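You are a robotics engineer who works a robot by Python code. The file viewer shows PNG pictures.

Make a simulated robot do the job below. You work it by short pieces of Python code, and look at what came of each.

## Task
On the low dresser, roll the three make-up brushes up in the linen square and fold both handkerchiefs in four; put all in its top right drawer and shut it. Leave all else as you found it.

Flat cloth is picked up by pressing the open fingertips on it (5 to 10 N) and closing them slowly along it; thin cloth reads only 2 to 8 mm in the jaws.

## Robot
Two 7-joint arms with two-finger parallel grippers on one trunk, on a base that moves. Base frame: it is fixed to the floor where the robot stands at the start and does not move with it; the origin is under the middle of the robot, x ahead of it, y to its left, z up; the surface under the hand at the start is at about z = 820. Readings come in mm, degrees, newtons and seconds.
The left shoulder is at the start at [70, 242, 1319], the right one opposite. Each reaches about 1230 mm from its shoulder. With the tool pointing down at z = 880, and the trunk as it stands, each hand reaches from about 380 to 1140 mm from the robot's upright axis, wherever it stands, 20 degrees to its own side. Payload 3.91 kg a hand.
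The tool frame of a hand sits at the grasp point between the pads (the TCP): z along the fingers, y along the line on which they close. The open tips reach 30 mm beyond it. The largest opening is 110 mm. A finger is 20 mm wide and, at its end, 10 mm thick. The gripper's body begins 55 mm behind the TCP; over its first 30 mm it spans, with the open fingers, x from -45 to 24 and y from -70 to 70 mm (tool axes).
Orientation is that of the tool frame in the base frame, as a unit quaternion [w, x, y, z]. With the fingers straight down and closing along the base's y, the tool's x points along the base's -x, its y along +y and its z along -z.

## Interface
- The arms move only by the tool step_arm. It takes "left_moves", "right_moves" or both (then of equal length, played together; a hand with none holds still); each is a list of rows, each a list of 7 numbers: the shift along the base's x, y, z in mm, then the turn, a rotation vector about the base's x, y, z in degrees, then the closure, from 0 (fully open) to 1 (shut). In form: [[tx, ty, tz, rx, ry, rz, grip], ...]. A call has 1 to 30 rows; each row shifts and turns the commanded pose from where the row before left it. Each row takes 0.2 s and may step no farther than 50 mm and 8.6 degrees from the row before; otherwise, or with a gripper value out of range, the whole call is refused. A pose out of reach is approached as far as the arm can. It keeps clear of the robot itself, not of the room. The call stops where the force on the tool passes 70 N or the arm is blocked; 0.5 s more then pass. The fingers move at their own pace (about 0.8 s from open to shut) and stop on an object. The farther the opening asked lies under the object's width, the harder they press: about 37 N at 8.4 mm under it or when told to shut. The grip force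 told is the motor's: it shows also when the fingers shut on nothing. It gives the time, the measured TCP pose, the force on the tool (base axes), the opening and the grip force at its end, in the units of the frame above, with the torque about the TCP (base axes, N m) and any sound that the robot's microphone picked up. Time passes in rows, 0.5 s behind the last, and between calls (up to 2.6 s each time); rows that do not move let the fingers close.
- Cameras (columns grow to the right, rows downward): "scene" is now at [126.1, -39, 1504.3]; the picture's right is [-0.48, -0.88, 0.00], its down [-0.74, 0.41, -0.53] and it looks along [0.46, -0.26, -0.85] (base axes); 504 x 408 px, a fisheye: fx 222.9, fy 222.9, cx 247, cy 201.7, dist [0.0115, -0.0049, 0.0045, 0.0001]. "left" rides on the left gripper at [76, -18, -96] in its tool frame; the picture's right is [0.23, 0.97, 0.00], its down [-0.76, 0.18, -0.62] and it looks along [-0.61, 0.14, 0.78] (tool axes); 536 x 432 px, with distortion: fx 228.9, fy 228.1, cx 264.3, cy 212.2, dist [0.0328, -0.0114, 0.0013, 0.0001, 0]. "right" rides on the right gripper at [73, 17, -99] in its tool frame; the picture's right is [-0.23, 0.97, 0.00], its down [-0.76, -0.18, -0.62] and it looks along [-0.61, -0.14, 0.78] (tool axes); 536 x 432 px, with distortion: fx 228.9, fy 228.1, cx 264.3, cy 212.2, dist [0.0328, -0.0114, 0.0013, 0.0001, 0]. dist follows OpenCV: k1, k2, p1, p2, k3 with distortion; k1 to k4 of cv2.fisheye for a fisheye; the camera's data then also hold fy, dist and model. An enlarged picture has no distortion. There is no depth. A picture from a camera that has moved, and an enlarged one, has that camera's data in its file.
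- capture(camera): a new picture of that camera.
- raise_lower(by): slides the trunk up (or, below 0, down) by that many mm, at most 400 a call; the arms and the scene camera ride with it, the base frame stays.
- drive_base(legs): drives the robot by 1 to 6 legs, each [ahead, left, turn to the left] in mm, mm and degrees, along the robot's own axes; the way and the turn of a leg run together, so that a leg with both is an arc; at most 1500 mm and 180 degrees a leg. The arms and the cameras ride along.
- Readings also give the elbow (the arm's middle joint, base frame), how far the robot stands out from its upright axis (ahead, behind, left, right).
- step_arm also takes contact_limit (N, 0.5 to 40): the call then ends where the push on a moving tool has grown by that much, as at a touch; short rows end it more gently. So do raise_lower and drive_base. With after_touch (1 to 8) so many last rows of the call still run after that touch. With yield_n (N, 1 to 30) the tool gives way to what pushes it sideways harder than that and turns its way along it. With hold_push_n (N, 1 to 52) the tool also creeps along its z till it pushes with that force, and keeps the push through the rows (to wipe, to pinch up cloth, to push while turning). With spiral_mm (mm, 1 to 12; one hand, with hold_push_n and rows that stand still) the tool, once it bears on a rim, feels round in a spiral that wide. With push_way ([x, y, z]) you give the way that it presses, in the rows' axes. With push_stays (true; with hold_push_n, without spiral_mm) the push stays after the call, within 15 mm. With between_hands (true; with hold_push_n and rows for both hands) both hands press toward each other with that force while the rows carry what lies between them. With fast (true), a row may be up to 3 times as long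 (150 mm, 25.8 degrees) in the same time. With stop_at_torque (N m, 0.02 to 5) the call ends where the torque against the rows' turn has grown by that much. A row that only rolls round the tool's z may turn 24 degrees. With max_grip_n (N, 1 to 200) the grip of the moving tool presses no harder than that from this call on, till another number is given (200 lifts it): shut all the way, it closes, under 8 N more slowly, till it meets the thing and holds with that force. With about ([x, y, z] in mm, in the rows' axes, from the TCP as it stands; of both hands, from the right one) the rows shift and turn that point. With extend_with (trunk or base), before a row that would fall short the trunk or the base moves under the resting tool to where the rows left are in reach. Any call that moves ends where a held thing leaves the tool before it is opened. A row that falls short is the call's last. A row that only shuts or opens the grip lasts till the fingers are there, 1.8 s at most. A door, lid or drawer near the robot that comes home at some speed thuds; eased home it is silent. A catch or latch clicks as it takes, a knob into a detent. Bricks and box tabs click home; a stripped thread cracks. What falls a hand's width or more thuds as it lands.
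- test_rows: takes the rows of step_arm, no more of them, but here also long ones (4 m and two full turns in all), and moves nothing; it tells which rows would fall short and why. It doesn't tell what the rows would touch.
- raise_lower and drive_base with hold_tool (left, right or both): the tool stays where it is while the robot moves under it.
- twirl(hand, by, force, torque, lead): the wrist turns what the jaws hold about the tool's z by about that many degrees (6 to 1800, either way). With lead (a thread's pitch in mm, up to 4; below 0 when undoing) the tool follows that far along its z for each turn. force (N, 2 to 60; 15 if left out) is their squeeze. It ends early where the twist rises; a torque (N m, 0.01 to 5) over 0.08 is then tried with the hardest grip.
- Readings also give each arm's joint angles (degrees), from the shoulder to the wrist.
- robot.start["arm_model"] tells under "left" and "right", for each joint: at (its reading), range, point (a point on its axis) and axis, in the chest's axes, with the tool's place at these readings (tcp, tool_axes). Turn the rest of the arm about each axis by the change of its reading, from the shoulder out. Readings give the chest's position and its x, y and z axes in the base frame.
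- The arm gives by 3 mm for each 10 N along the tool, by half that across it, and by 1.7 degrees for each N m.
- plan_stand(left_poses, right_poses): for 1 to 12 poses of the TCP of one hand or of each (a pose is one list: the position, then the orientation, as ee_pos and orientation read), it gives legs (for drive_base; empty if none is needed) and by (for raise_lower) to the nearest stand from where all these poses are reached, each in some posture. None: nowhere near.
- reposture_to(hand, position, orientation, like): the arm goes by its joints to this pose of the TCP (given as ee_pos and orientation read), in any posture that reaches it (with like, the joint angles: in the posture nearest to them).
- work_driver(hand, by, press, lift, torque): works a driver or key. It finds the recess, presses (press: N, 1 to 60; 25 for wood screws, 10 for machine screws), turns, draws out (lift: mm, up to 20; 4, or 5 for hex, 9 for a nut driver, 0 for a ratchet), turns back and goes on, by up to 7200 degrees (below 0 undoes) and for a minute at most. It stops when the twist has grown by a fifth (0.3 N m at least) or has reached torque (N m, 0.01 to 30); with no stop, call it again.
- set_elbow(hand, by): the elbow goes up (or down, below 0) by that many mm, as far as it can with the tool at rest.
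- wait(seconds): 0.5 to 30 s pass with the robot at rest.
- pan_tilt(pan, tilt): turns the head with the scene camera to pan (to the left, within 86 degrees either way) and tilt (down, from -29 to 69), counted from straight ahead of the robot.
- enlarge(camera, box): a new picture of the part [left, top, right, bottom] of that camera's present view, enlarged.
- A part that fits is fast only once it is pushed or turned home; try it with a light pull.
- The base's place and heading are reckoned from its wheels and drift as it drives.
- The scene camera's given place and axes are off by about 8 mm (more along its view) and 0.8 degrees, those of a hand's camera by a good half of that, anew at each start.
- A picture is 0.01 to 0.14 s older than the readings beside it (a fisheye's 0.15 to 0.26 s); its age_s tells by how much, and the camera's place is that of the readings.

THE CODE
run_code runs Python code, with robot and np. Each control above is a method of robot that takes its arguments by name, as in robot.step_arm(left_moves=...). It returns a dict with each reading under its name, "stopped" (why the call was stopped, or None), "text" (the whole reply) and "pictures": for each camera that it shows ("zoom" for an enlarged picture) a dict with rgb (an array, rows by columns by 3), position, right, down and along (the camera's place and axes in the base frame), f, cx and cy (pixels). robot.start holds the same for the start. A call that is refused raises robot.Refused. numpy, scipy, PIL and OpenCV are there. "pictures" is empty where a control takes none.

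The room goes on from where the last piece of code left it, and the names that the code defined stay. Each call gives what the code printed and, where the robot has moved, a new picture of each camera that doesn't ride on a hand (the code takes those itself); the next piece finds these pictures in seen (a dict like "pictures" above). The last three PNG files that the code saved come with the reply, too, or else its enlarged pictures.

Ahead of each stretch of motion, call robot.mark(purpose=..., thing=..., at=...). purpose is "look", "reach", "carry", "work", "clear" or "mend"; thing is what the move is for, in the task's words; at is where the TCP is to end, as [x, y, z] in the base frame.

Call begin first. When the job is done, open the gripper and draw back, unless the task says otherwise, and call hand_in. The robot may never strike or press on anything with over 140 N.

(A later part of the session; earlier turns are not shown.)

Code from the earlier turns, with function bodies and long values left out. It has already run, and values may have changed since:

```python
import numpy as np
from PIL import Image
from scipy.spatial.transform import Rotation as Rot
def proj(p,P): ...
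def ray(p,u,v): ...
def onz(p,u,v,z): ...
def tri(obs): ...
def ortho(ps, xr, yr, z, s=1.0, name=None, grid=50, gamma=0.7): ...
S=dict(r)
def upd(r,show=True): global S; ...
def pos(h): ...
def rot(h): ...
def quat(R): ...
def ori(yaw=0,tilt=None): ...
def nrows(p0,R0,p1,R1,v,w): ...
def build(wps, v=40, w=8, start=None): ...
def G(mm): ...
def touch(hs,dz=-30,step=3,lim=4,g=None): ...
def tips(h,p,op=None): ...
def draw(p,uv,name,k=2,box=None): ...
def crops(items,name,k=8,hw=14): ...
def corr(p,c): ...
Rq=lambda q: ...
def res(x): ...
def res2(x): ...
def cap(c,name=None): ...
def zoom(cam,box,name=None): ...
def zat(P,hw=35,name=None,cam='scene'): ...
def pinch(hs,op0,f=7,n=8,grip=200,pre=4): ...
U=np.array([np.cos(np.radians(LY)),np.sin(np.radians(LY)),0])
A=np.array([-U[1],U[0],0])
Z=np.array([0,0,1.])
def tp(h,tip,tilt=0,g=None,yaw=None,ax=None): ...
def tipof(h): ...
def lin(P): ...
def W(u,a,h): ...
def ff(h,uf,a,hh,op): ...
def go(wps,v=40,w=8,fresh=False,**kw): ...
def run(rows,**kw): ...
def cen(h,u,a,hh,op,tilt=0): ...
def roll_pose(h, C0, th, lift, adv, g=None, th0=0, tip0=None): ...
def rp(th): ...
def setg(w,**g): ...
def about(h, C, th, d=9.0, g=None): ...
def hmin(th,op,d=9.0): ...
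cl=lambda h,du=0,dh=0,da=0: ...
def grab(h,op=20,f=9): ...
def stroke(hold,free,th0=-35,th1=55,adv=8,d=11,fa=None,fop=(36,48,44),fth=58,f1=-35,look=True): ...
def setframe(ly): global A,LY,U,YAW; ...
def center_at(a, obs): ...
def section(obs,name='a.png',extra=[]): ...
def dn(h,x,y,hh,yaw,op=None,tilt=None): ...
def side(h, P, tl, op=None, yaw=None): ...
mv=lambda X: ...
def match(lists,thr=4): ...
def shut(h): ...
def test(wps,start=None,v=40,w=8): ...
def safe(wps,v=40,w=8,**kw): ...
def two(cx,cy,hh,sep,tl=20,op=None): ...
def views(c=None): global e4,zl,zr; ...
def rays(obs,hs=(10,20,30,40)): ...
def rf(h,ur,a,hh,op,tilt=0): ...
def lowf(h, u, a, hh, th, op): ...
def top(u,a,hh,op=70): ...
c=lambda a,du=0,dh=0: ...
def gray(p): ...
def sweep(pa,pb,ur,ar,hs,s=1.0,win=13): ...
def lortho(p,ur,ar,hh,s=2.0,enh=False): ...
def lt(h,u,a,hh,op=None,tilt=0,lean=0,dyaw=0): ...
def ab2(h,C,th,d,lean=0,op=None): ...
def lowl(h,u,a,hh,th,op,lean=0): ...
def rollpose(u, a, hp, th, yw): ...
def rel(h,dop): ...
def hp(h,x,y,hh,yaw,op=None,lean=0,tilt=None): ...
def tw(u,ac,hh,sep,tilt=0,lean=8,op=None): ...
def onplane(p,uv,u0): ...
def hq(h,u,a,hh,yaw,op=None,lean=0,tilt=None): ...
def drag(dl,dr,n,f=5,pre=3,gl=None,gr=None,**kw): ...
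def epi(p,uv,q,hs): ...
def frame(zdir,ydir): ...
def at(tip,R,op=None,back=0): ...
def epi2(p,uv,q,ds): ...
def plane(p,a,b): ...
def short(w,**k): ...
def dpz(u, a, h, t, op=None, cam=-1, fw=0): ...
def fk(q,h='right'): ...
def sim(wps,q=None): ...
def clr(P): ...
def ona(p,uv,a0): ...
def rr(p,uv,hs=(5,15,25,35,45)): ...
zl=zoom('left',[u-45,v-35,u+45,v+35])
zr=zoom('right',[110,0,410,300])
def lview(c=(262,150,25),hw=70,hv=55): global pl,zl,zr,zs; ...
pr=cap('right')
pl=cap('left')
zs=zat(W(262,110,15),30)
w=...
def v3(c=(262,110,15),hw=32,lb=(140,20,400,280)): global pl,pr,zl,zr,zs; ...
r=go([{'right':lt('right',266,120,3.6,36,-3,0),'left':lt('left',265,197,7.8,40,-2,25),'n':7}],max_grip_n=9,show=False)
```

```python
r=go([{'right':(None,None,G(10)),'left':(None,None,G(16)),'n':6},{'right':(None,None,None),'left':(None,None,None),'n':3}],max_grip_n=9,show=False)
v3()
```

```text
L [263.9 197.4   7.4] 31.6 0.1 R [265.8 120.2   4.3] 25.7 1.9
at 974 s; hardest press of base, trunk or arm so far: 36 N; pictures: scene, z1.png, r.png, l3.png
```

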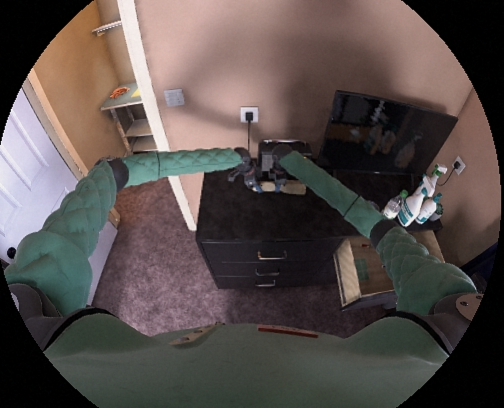

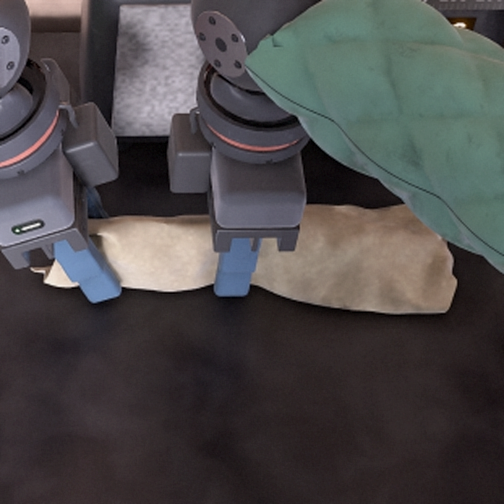

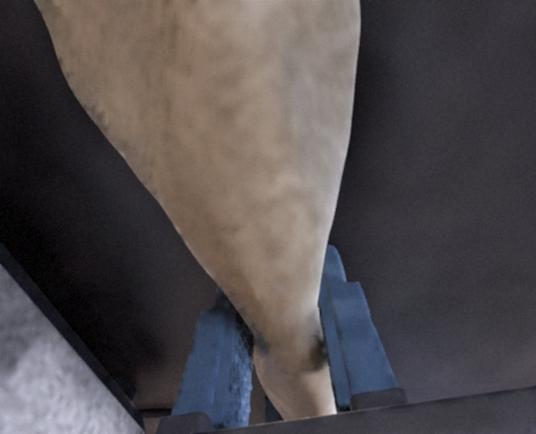

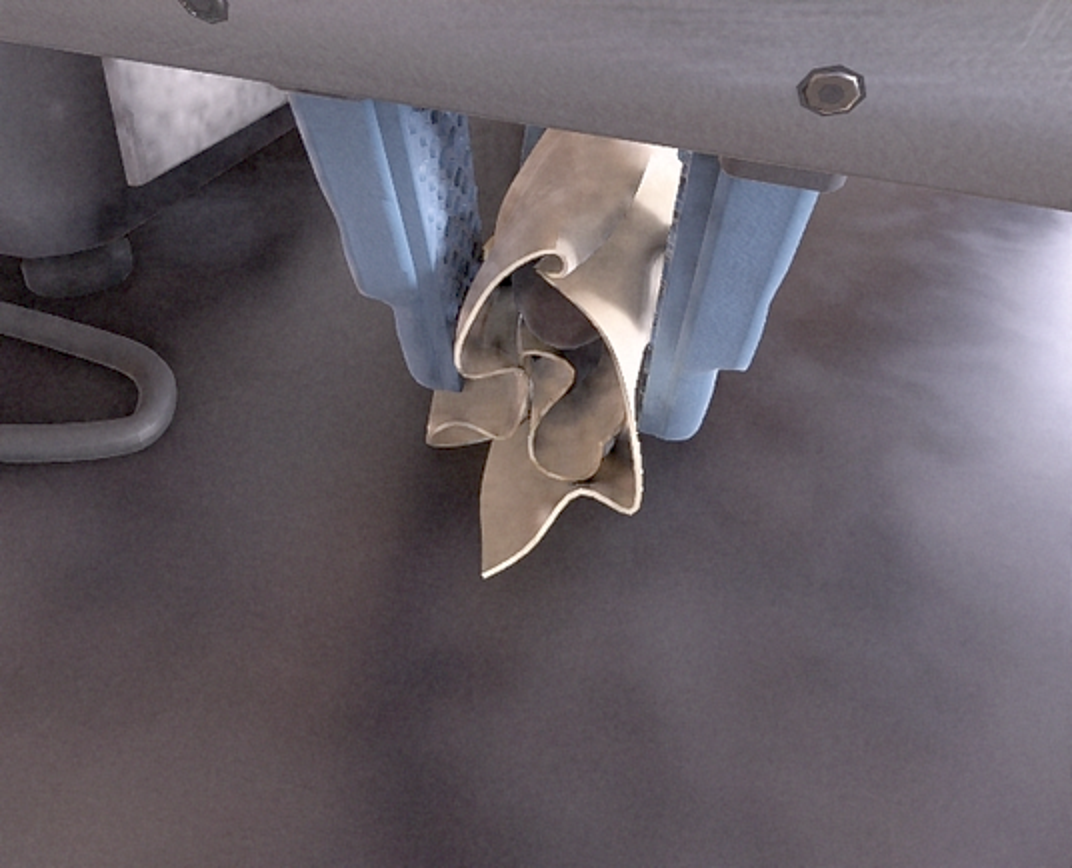

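```python
def pq(t): p,R,_=t; q=R.as_quat(); return [*map(float,p),float(q[3]),float(q[0]),float(q[1]),float(q[2])]
L=[pq(lt('left',-185,-370,-236,None,12,0)),pq(lt('left',-150,-370,-180,None,8,0)),pq(lt('left',-150,-370,60,None,0,0))]
Rr=[pq(lt('right',-185,-580,-236,None,12,0)),pq(lt('right',-150,-580,-180,None,8,0)),pq(lt('right',-150,-580,60,None,0,0))]
print(robot.plan_stand(left_poses=L,right_poses=Rr)['text'])
print(robot.plan_stand(left_poses=L+[pq(lt('left',120,215,3,None,0,0))],right_poses=Rr+[pq(lt('right',120,5,3,None,0,0))])['text'])
print(S['stands out'],S['robot x, y, heading'],S['trunk travel left (down, up)'],S['left_joint angles'])
print(robot.start['arm_model']['left']['range'])
```

```text
legs: [[150.0, -375.0, 0.0]]
by: 0.0
legs: [[150.0, -375.0, 0.0]]
by: 0.0
[890.0, 270.0, 500.0, 550.0] [-12.3, 613.7, -5.4] [-875.0, 65.0] [66.6, 22.5, -97.6, 76.7, 85.3, -47.2, -37.9]
[[-66.0, 170.0], [-23.0, 147.0], [-147.0, 147.0], [2.0, 144.0], [-164.0, 164.0], [-115.0, 115.0], [-172.0, 172.0]]
at 974 s; hardest press of base, trunk or arm so far: 36 N; pictures: scene
```

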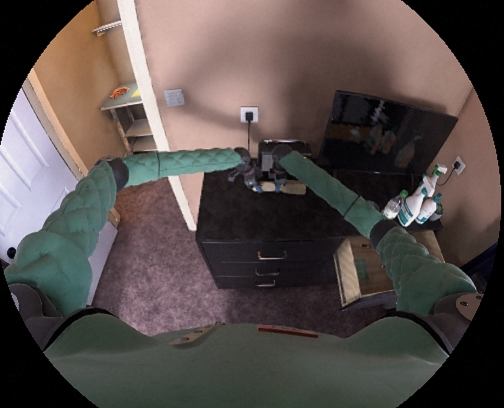

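```python
def xf(t,phi,d,sh=(0,0)):
    p,R,g=t; c=np.array([S['robot x, y, heading'][0],S['robot x, y, heading'][1],0.]); Rz=Rot.from_euler('z',phi,degrees=True)
    return (c+Rz.apply(p-c-np.array([sh[0],sh[1],0]))+Z*d,Rz*R,g)
def both(u,ac,hh,tilt=0,sep=210,lean=0): return {'left':lt('left',u,ac+sep/2,hh,None,tilt,lean),'right':lt('right',u,ac-sep/2,hh,None,tilt,lean)}
path=[both(-120,-470,60),both(-150,-470,-180,8),both(-190,-470,-236,12)]
for phi,d,sh in [(25,0,(0,0)),(35,100,(0,0)),(35,200,(0,0)),(45,100,(0,0)),(45,200,(0,0)),(30,150,(-60,-150)),(20,150,(-100,-250)),(0,150,(-150,-400))]:
    ws=[both(100,110,60)]+[{h:xf(x[h],phi,d,sh) for h in x} for x in path]
    rows=build(ws,1e4,90); t=robot.test_rows(left_moves=rows['left'],right_moves=rows['right'])['text']; print(phi,d,sh,t[:260])
```

```text
25 0 (0, 0) left hand would fall short: row 3, 4 (row 3: the arm would meet the robot's body; short by 54.0 mm and 2.0 degrees; the last pose is in reach with the trunk moved by -500.0 mm; with extend_with the robot looks for a place from which the rows are in reach)
35 100 (0, 0) every row is in reach
35 200 (0, 0) every row is in reach
45 100 (0, 0) every row is in reach
45 200 (0, 0) every row is in reach
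30 150 (-60, -150) every row is in reach
20 150 (-100, -250) every row is in reach
0 150 (-150, -400) every row is in reach
at 974 s; hardest press of base, trunk or arm so far: 36 N; pictures: scene
```

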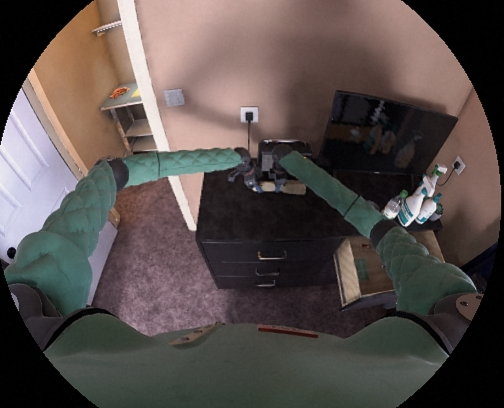

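```python
def nearl(h,u,a,hh,th,op,lean=0,cmd=True):
    t=np.radians(-th); return lt(h,u+op/2*np.cos(t),a,hh+op/2*np.sin(t),op if cmd else None,th,lean)
robot.mark(purpose='mend',thing='linen roll with the brushes',at=list(nearl('right',185,120,8,-28,62)[0]))
w=[{'right':nearl('right',250,120,5,-14,30),'left':nearl('left',247,197,9,-14,35,25),'n':3},
   {'right':nearl('right',245,120,7.5,-28,33),'left':nearl('left',242,197,11,-28,38,25),'n':3},
   {'right':nearl('right',215,120,7.5,-28,48),'left':nearl('left',213,197,11,-28,52,25),'n':4},
   {'right':nearl('right',180,120,7.5,-28,66),'left':nearl('left',178,197,11,-28,68,25),'n':4},
   {'right':lt('right',215,105,62,50,-15,0),'left':lt('left',215,225,60,56,-15,25),'v':16}]
r=safe(w,max_grip_n=200,fresh=True,show=False); print(r['stopped'])
v3((240,110,10),36,(110,0,430,260))
```

```text
None
L [215.3 224.5  59.3] 56.2 0.0 R [215.  104.9  60.6] 49.9 0.0
at 978 s; hardest press of base, trunk or arm so far: 36 N; pictures: scene, z1.png, r.png, l3.png
```

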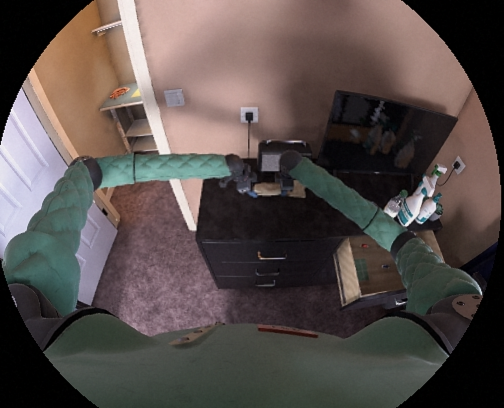

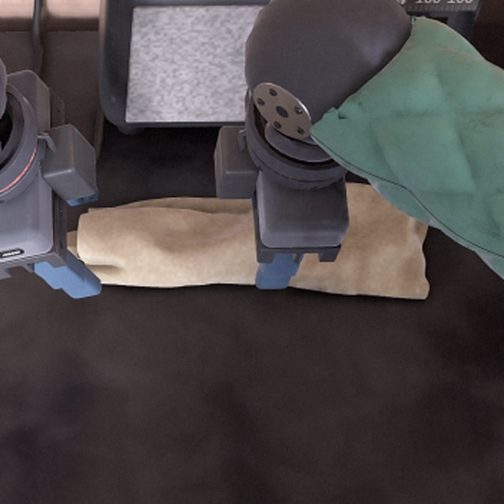

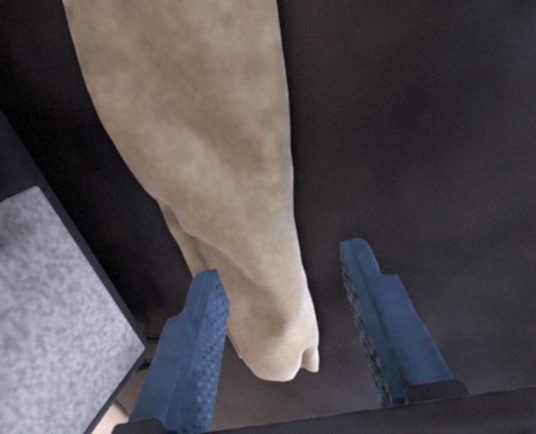

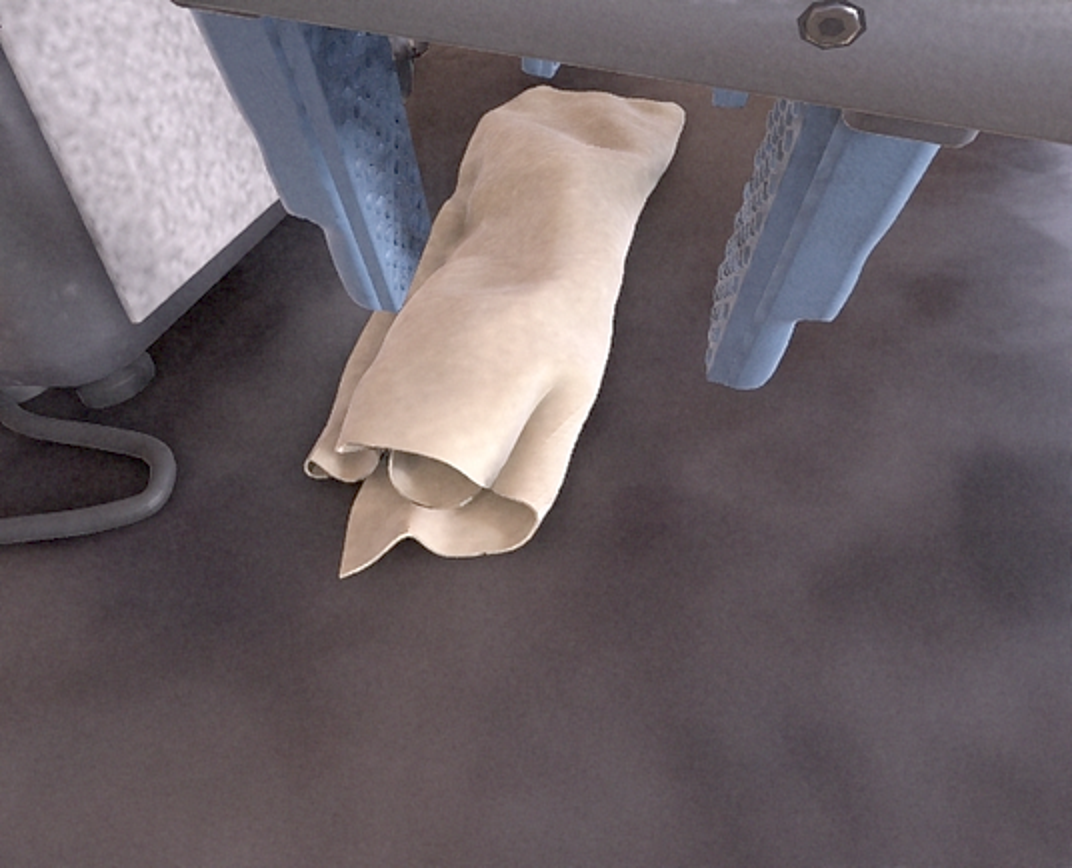

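```python
pr=cap('right'); pl=cap('left')
Image.fromarray(np.vstack([lortho(p_,(200,335),(-50,260),hh,s=3,enh=True) for p_,hh in((pr,22),(pl,22))])).save('o.png')
for h in('left','right'): print(lin((pl if h=='left' else pr)['position']))
```

```text
[176.7 341.1 142. ]
[170.2  29.9 172.2]
at 978 s; hardest press of base, trunk or arm so far: 36 N; pictures: o.png
```

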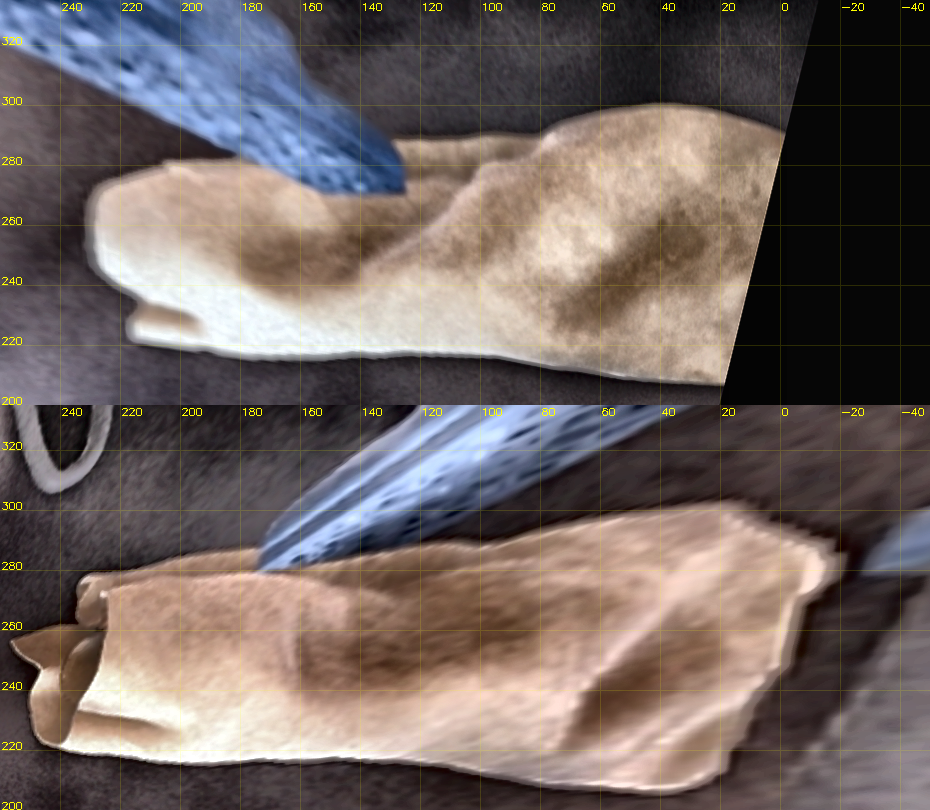

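```python
robot.mark(purpose='mend',thing='linen roll with the brushes',at=list(lt('right',200,75,20,0,0,10)[0]))
r=safe([{'right':lt('right',262,80,52,8,-3,10),'left':lt('left',258,185,54,8,-3,14),'v':16},{'right':lt('right',272,75,38,0,0,10),'left':lt('left',266,180,42,0,0,14),'v':10}],show=False)
r=run({h:[[0,0,0,0,0,0,1.]]*7 for h in('left','right')},hold_push_n=2,push_way=[0,0,-1],show=False); print(r['stopped'],S['left_force'],S['right_force'])
v3((250,110,10),36,(110,0,430,260))
```

```text
None [0.0, 0.3, -0.2] [0.0, -1.1, 0.7]
L [266.4 180.1  36.4] 0.0 26.0 R [272.4  74.7  33.5] 0.0 28.9
at 983 s; hardest press of base, trunk or arm so far: 36 N; pictures: scene, z1.png, r.png, l3.png
```

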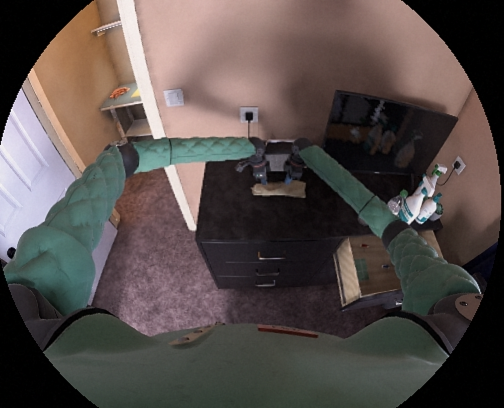

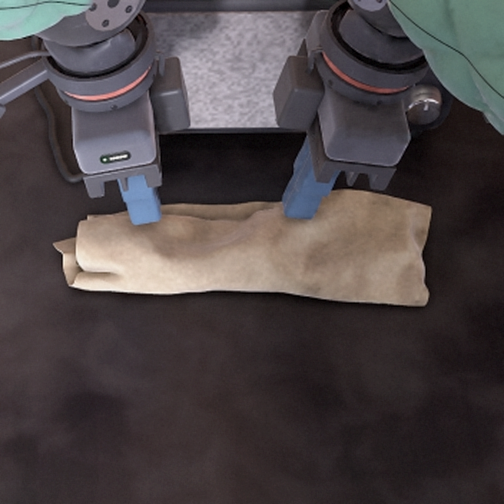

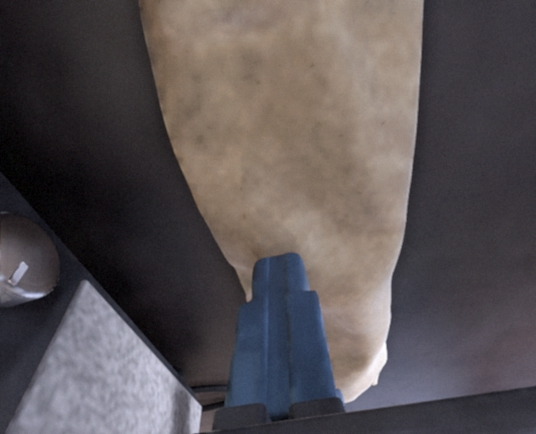

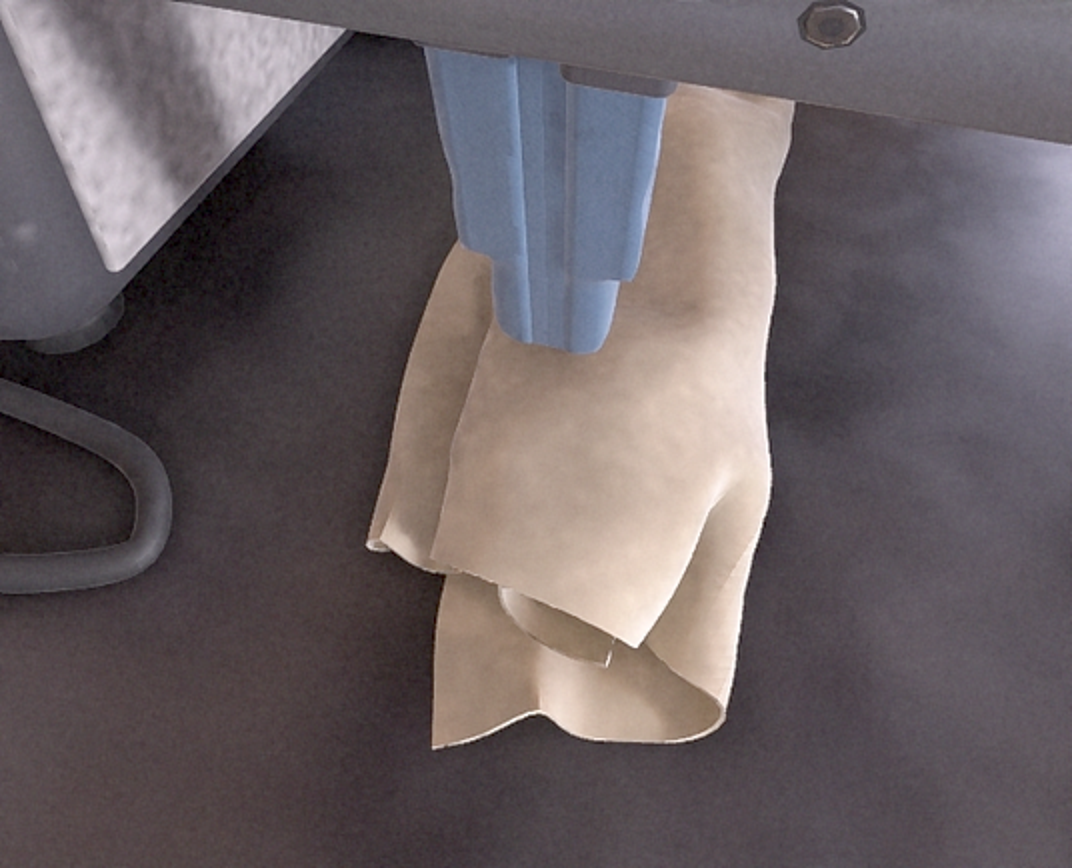

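```python
r=run({h:[[0,0,-3,0,0,0,1.]]*5 for h in('left','right')},contact_limit=1.5,show=False); print(r['stopped'],lin(tipof('left')),lin(tipof('right')),S['left_force'],S['right_force'])
v=-U*5
r=run({h:[[0,0,0,0,0,0,1.]]*3+[[float(v[0]),float(v[1]),0,0,0,0,1.]]*12 for h in('left','right')},hold_push_n=3,push_way=[0,0,-1],show=False); print(r['stopped'],S['left_force'],S['right_force'])
v3((230,110,10),36,(110,0,430,260))
```

```text
None [266.7 179.7  20.8] [272.4  74.8  19.5] [-0.1, 0.2, -0.2] [0.0, -1.5, 0.7]
None [1.8, -0.2, 3.7] [0.9, -1.2, 3.3]
L [206.3 180.   18.1] 0.0 26.3 R [211.7  74.5  16.2] 0.0 28.6
at 988 s; hardest press of base, trunk or arm so far: 36 N; pictures: scene, z1.png, r.png, l3.png
```

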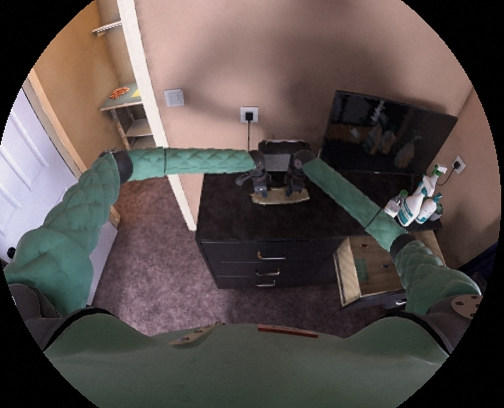

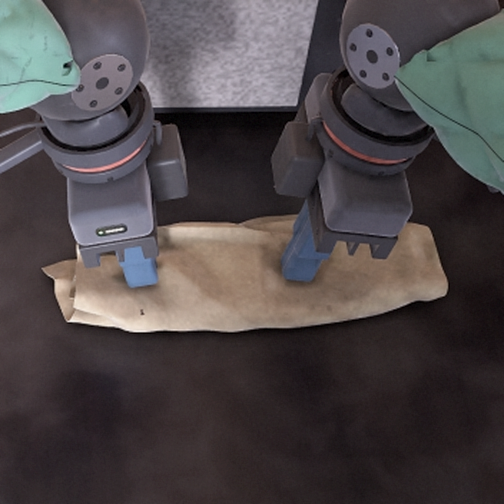

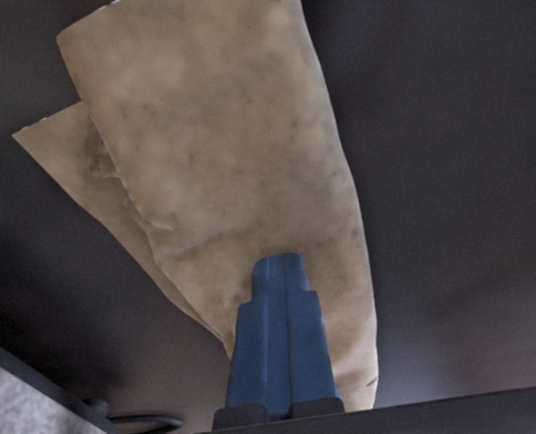

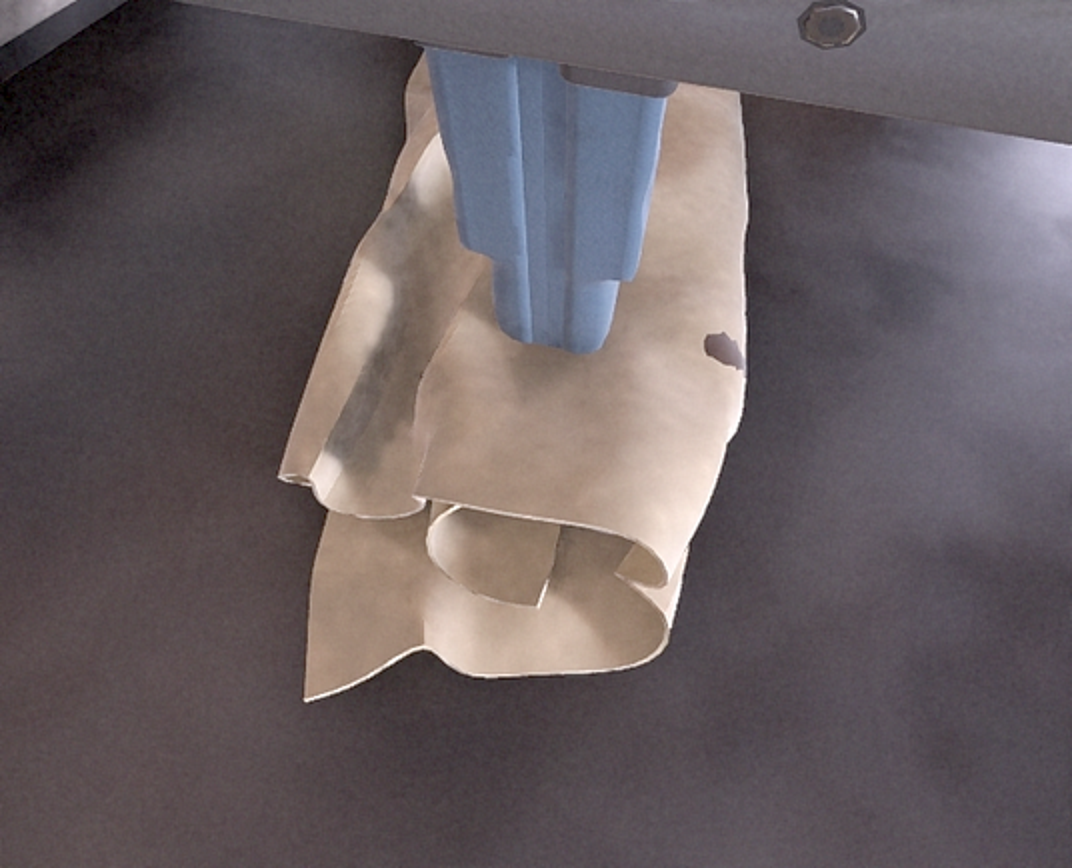

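```python
pr=cap('right'); pl=cap('left')
Image.fromarray(np.hstack([lortho(pl,(150,310),(170,290),1,s=4.5,enh=True),lortho(pr,(150,310),(-40,110),1,s=4.5,enh=True)])).save('o.png')
for h in('left','right'): print(lin((pl if h=='left' else pr)['position']))
Image.fromarray(lortho(zs,(130,310),(-50,280),2,s=3,enh=True)).save('o2.png')
```

```text
[191.3 277.3 128.4]
[196.8 -20.7 120.6]
at 988 s; hardest press of base, trunk or arm so far: 36 N; pictures: o.png, o2.png
```

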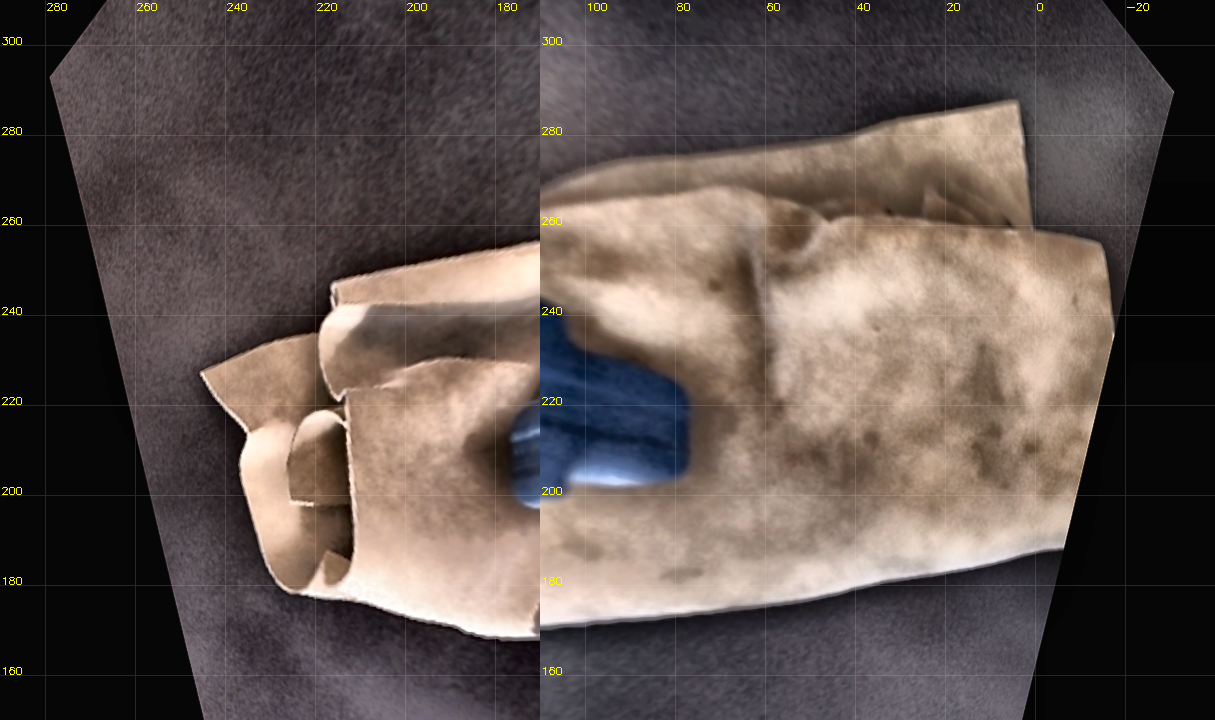

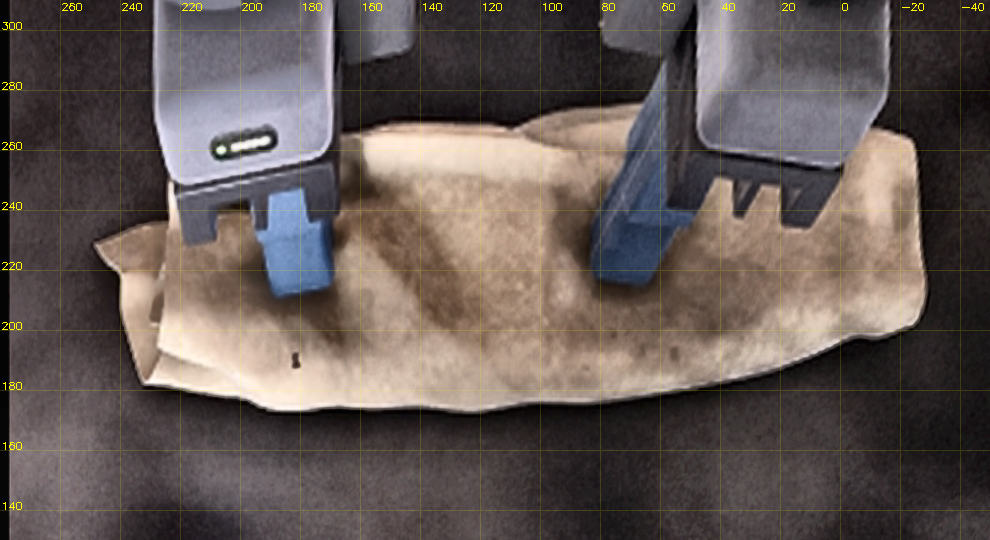

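```python
robot.mark(purpose='mend',thing='linen square',at=list(lt('right',270,38,1,0,5,0)[0]))
w=[{'right':lt('right',214,72,40,0,0,8),'left':lt('left',207,186,42,6,0,12),'v':12},{'right':lt('right',272,40,36,0,5,0),'left':lt('left',213,246,36,19,0,0),'v':22},{'right':lt('right',271,38,7,0,5,0),'left':lt('left',213,247,6,19,0,0),'v':10},{'right':lt('right',271,38,3,0,5,0),'left':lt('left',213,234,5,19,0,0),'v':5}]
r=safe(w,fresh=True,show=False); print(r['stopped'],S['left_force'],S['right_force'])
def v4(c=(230,110,10),hw=36,b=(170,60,370,260)):
    global zs,zl,zr,pl,pr
    zs=zat(W(*c),hw,'z1.png'); pl=cap('left'); pr=cap('right')
    zl=zoom('left',b); zr=zoom('right',b)
    g=lambda p:(255*(p['rgb']/255.)**0.7).astype(np.uint8)[::-1,::-1]
    Image.fromarray(np.hstack([g(zl),g(zr)])).resize((1500,607),Image.BICUBIC).save('lr.png')
    print('L',lin(tipof('left')).round(1),S['left_opening'],S['left_gripper_force'],'R',lin(tipof('right')).round(1),S['right_opening'],S['right_gripper_force'])
v4()
```

```text
None [0.1, 0.0, -0.3] [-0.1, -1.2, 0.9]
L [212.3 233.9   3.3] 19.1 0.0 R [271.2  38.5   2.3] 0.0 29.2
at 991 s; hardest press of base, trunk or arm so far: 36 N; pictures: scene, z1.png, lr.png
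```

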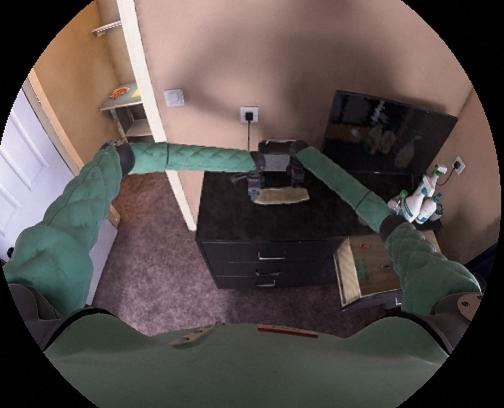

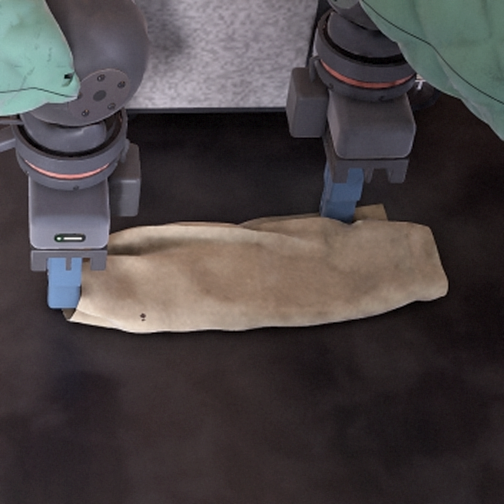

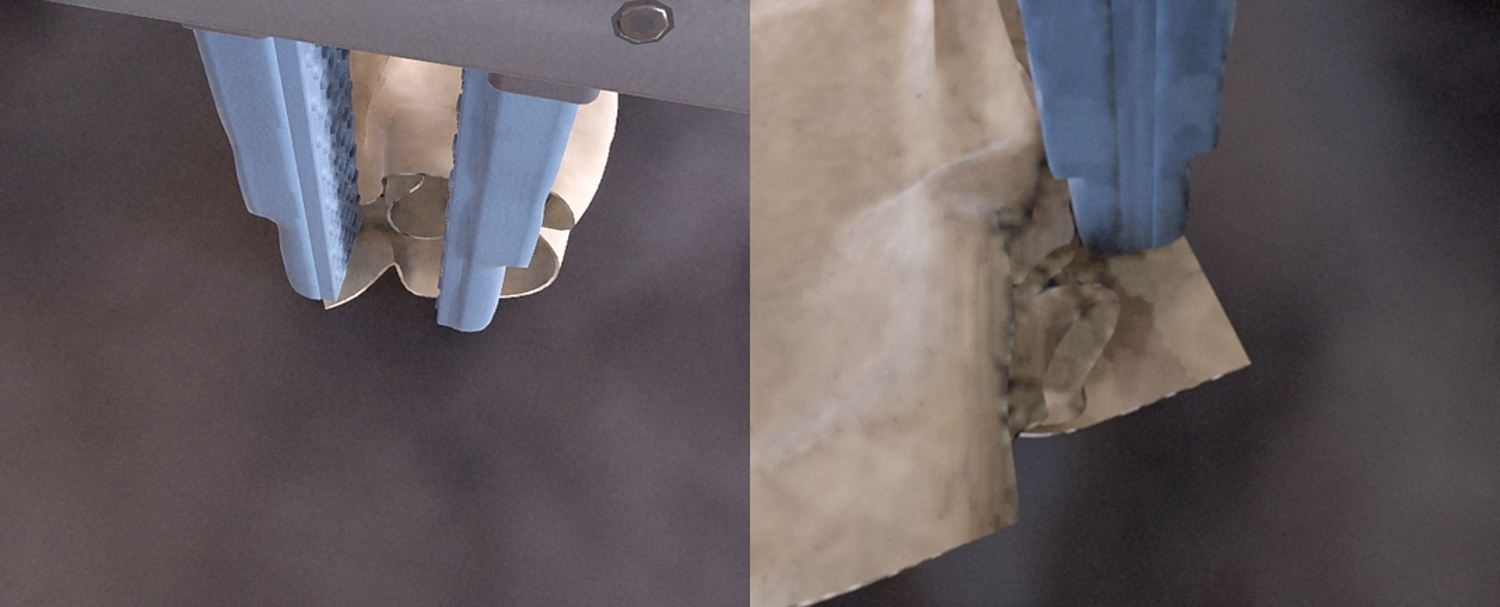

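```python
r=drag((0,0),(-11.5,0),4,f=4,pre=4,gr=23,show=False); print(r['stopped'],lin(tipof('left')),lin(tipof('right')),S['left_force'],S['right_force'],S['right_opening'])
dr=-A*5/2
gl=list(np.linspace(G(19),1,9)[1:]); gr=list(np.linspace(G(23),1,9)[1:])
r=run({'left':[[0,0,0,0,0,0,G(19)]]*4+[[0,0,0,0,0,0,float(g)] for g in gl]+[[0,0,0,0,0,0,1.]]*2,
       'right':[[0,0,0,*map(float,dr),G(23)]]*2+[[0,0,0,0,0,0,G(23)]]*2+[[0,0,0,0,0,0,float(g)] for g in gr]+[[0,0,0,0,0,0,1.]]*2},hold_push_n=7,max_grip_n=200,show=False)
print(r['stopped']); v4()
```

```text
None [212.8 233.7   1.3] [259.9  38.9   3.1] [-1.0, 0.9, 4.0] [0.4, -1.5, 3.4] 23.4
None
L [213.  233.1   1.2] 1.2 37.4 R [262.8  38.5   1.3] 1.6 37.1
at 997 s; hardest press of base, trunk or arm so far: 36 N; pictures: scene, z1.png, lr.png
```

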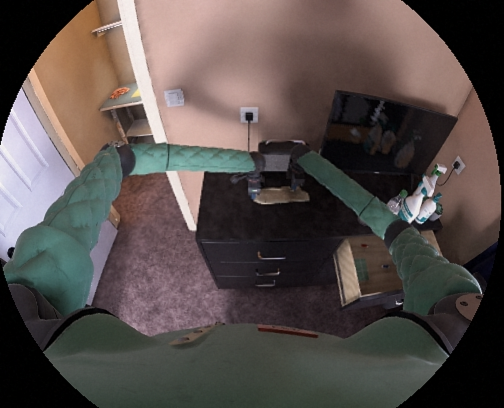

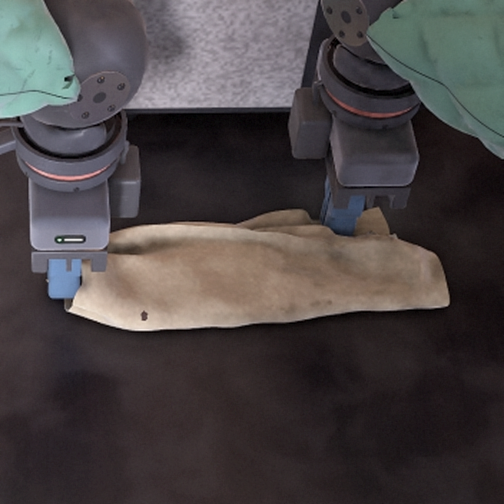

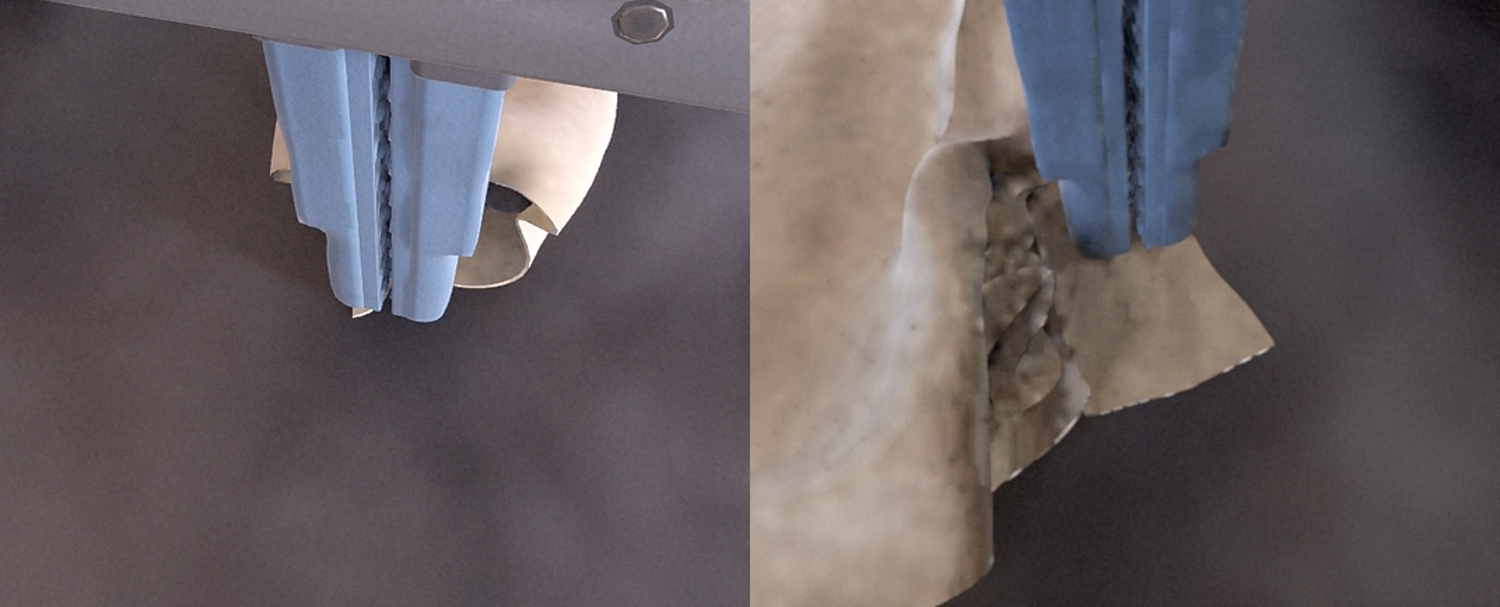

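```python
def bw(u,hh,aL=234,aR=30,tilt=0,du=0,op=None): return {'left':lt('left',u-du,aL,hh,op,tilt,0),'right':lt('right',u+du,aR,hh,op,tilt,0)}
robot.mark(purpose='mend',thing='linen square',at=list(bw(245,110)['right'][0]))
r=safe([dict(bw(246,20,234,36,0,18),v=8),dict(bw(250,60,234,31,0,6),v=9),dict(bw(245,105,234,30,0,0),v=9)],fresh=True,show=False)
v4((200,125,30),42,(110,0,430,320))
```

```text
L [245.2 233.8 102.8] 0.8 36.6 R [244.7  30.1 102. ] 1.6 37.4
at 1001 s; hardest press of base, trunk or arm so far: 36 N; pictures: scene, z1.png, lr.png
```

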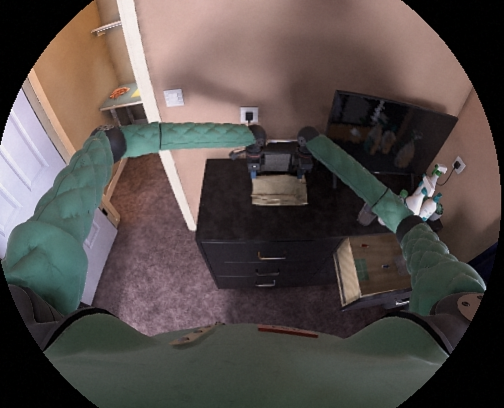

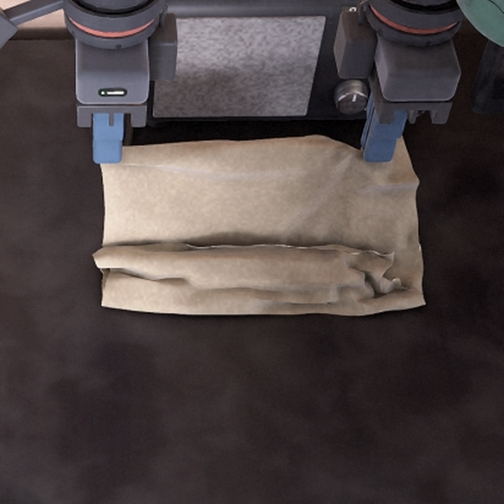

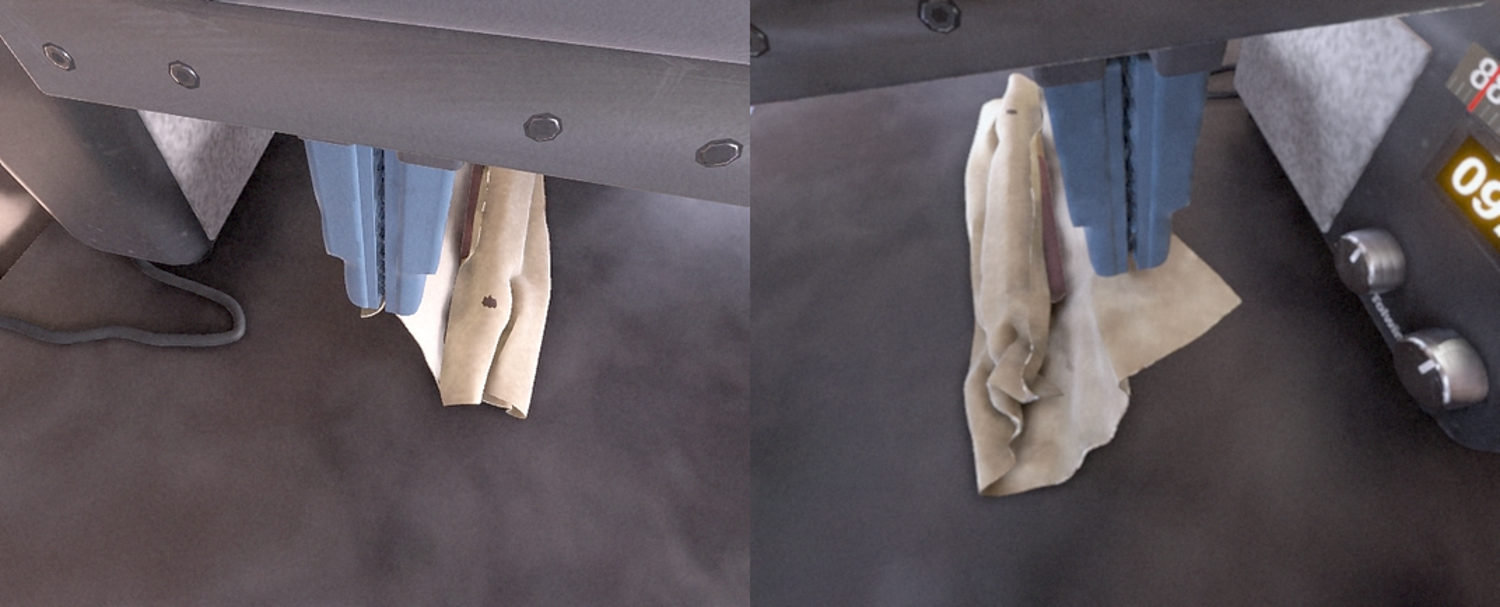

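```python
r=safe([dict(bw(228,158,234,30),v=8)],show=False)
v4((170,125,30),42,(110,0,430,320))
```

```text
L [227.7 234.  155.2] 0.8 37.2 R [228.2  30.  155.9] 1.6 37.0
at 1003 s; hardest press of base, trunk or arm so far: 36 N; pictures: scene, z1.png, lr.png
```

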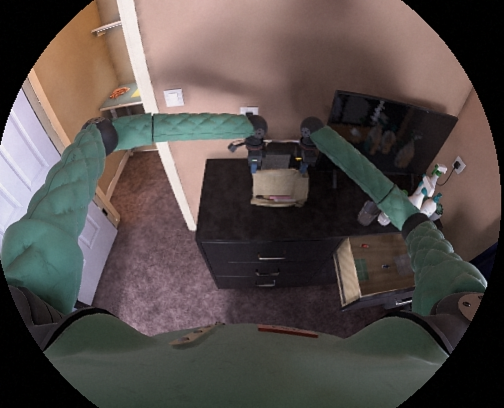

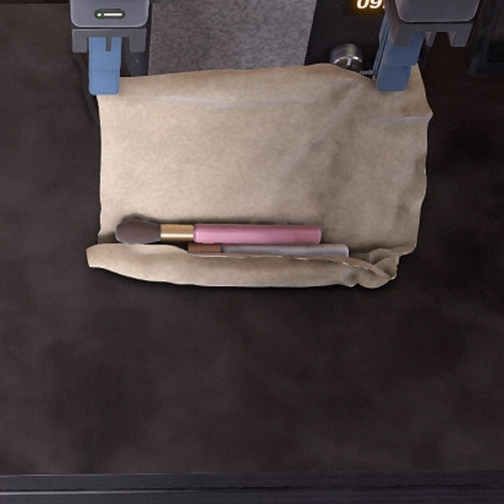

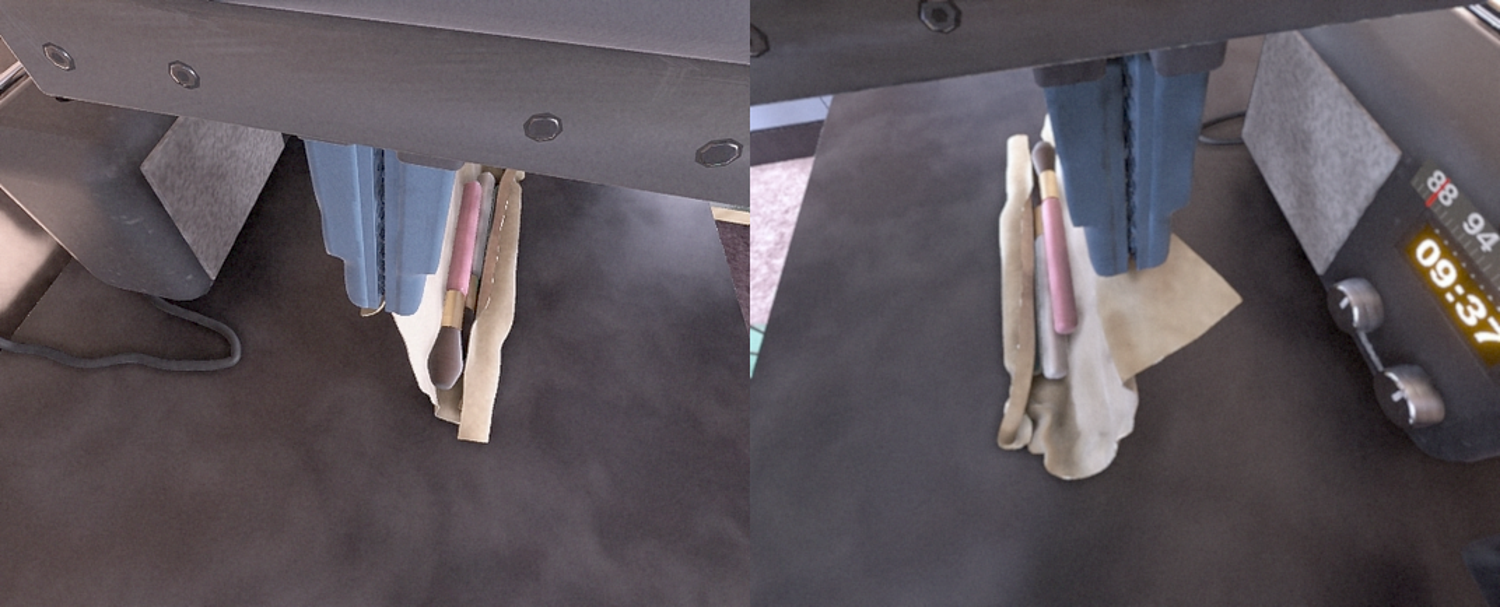

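```python
zs=zat(W(180,125,20),30,'z1.png')
u,v=proj(cap('right'),W(180,90,15)); zr=zoom('right',[u-70,v-70,u+70,v+70],'r.png')
u,v=proj(cap('left'),W(180,170,15)); zl=zoom('left',[u-70,v-70,u+70,v+70],'l.png')
print(lin(zr['position']),lin(zl['position']))
```

```text
[215.2 -45.3 275.3] [213.4 301.4 286.1]
at 1003 s; hardest press of base, trunk or arm so far: 36 N; pictures: z1.png, r.png, l.png
```

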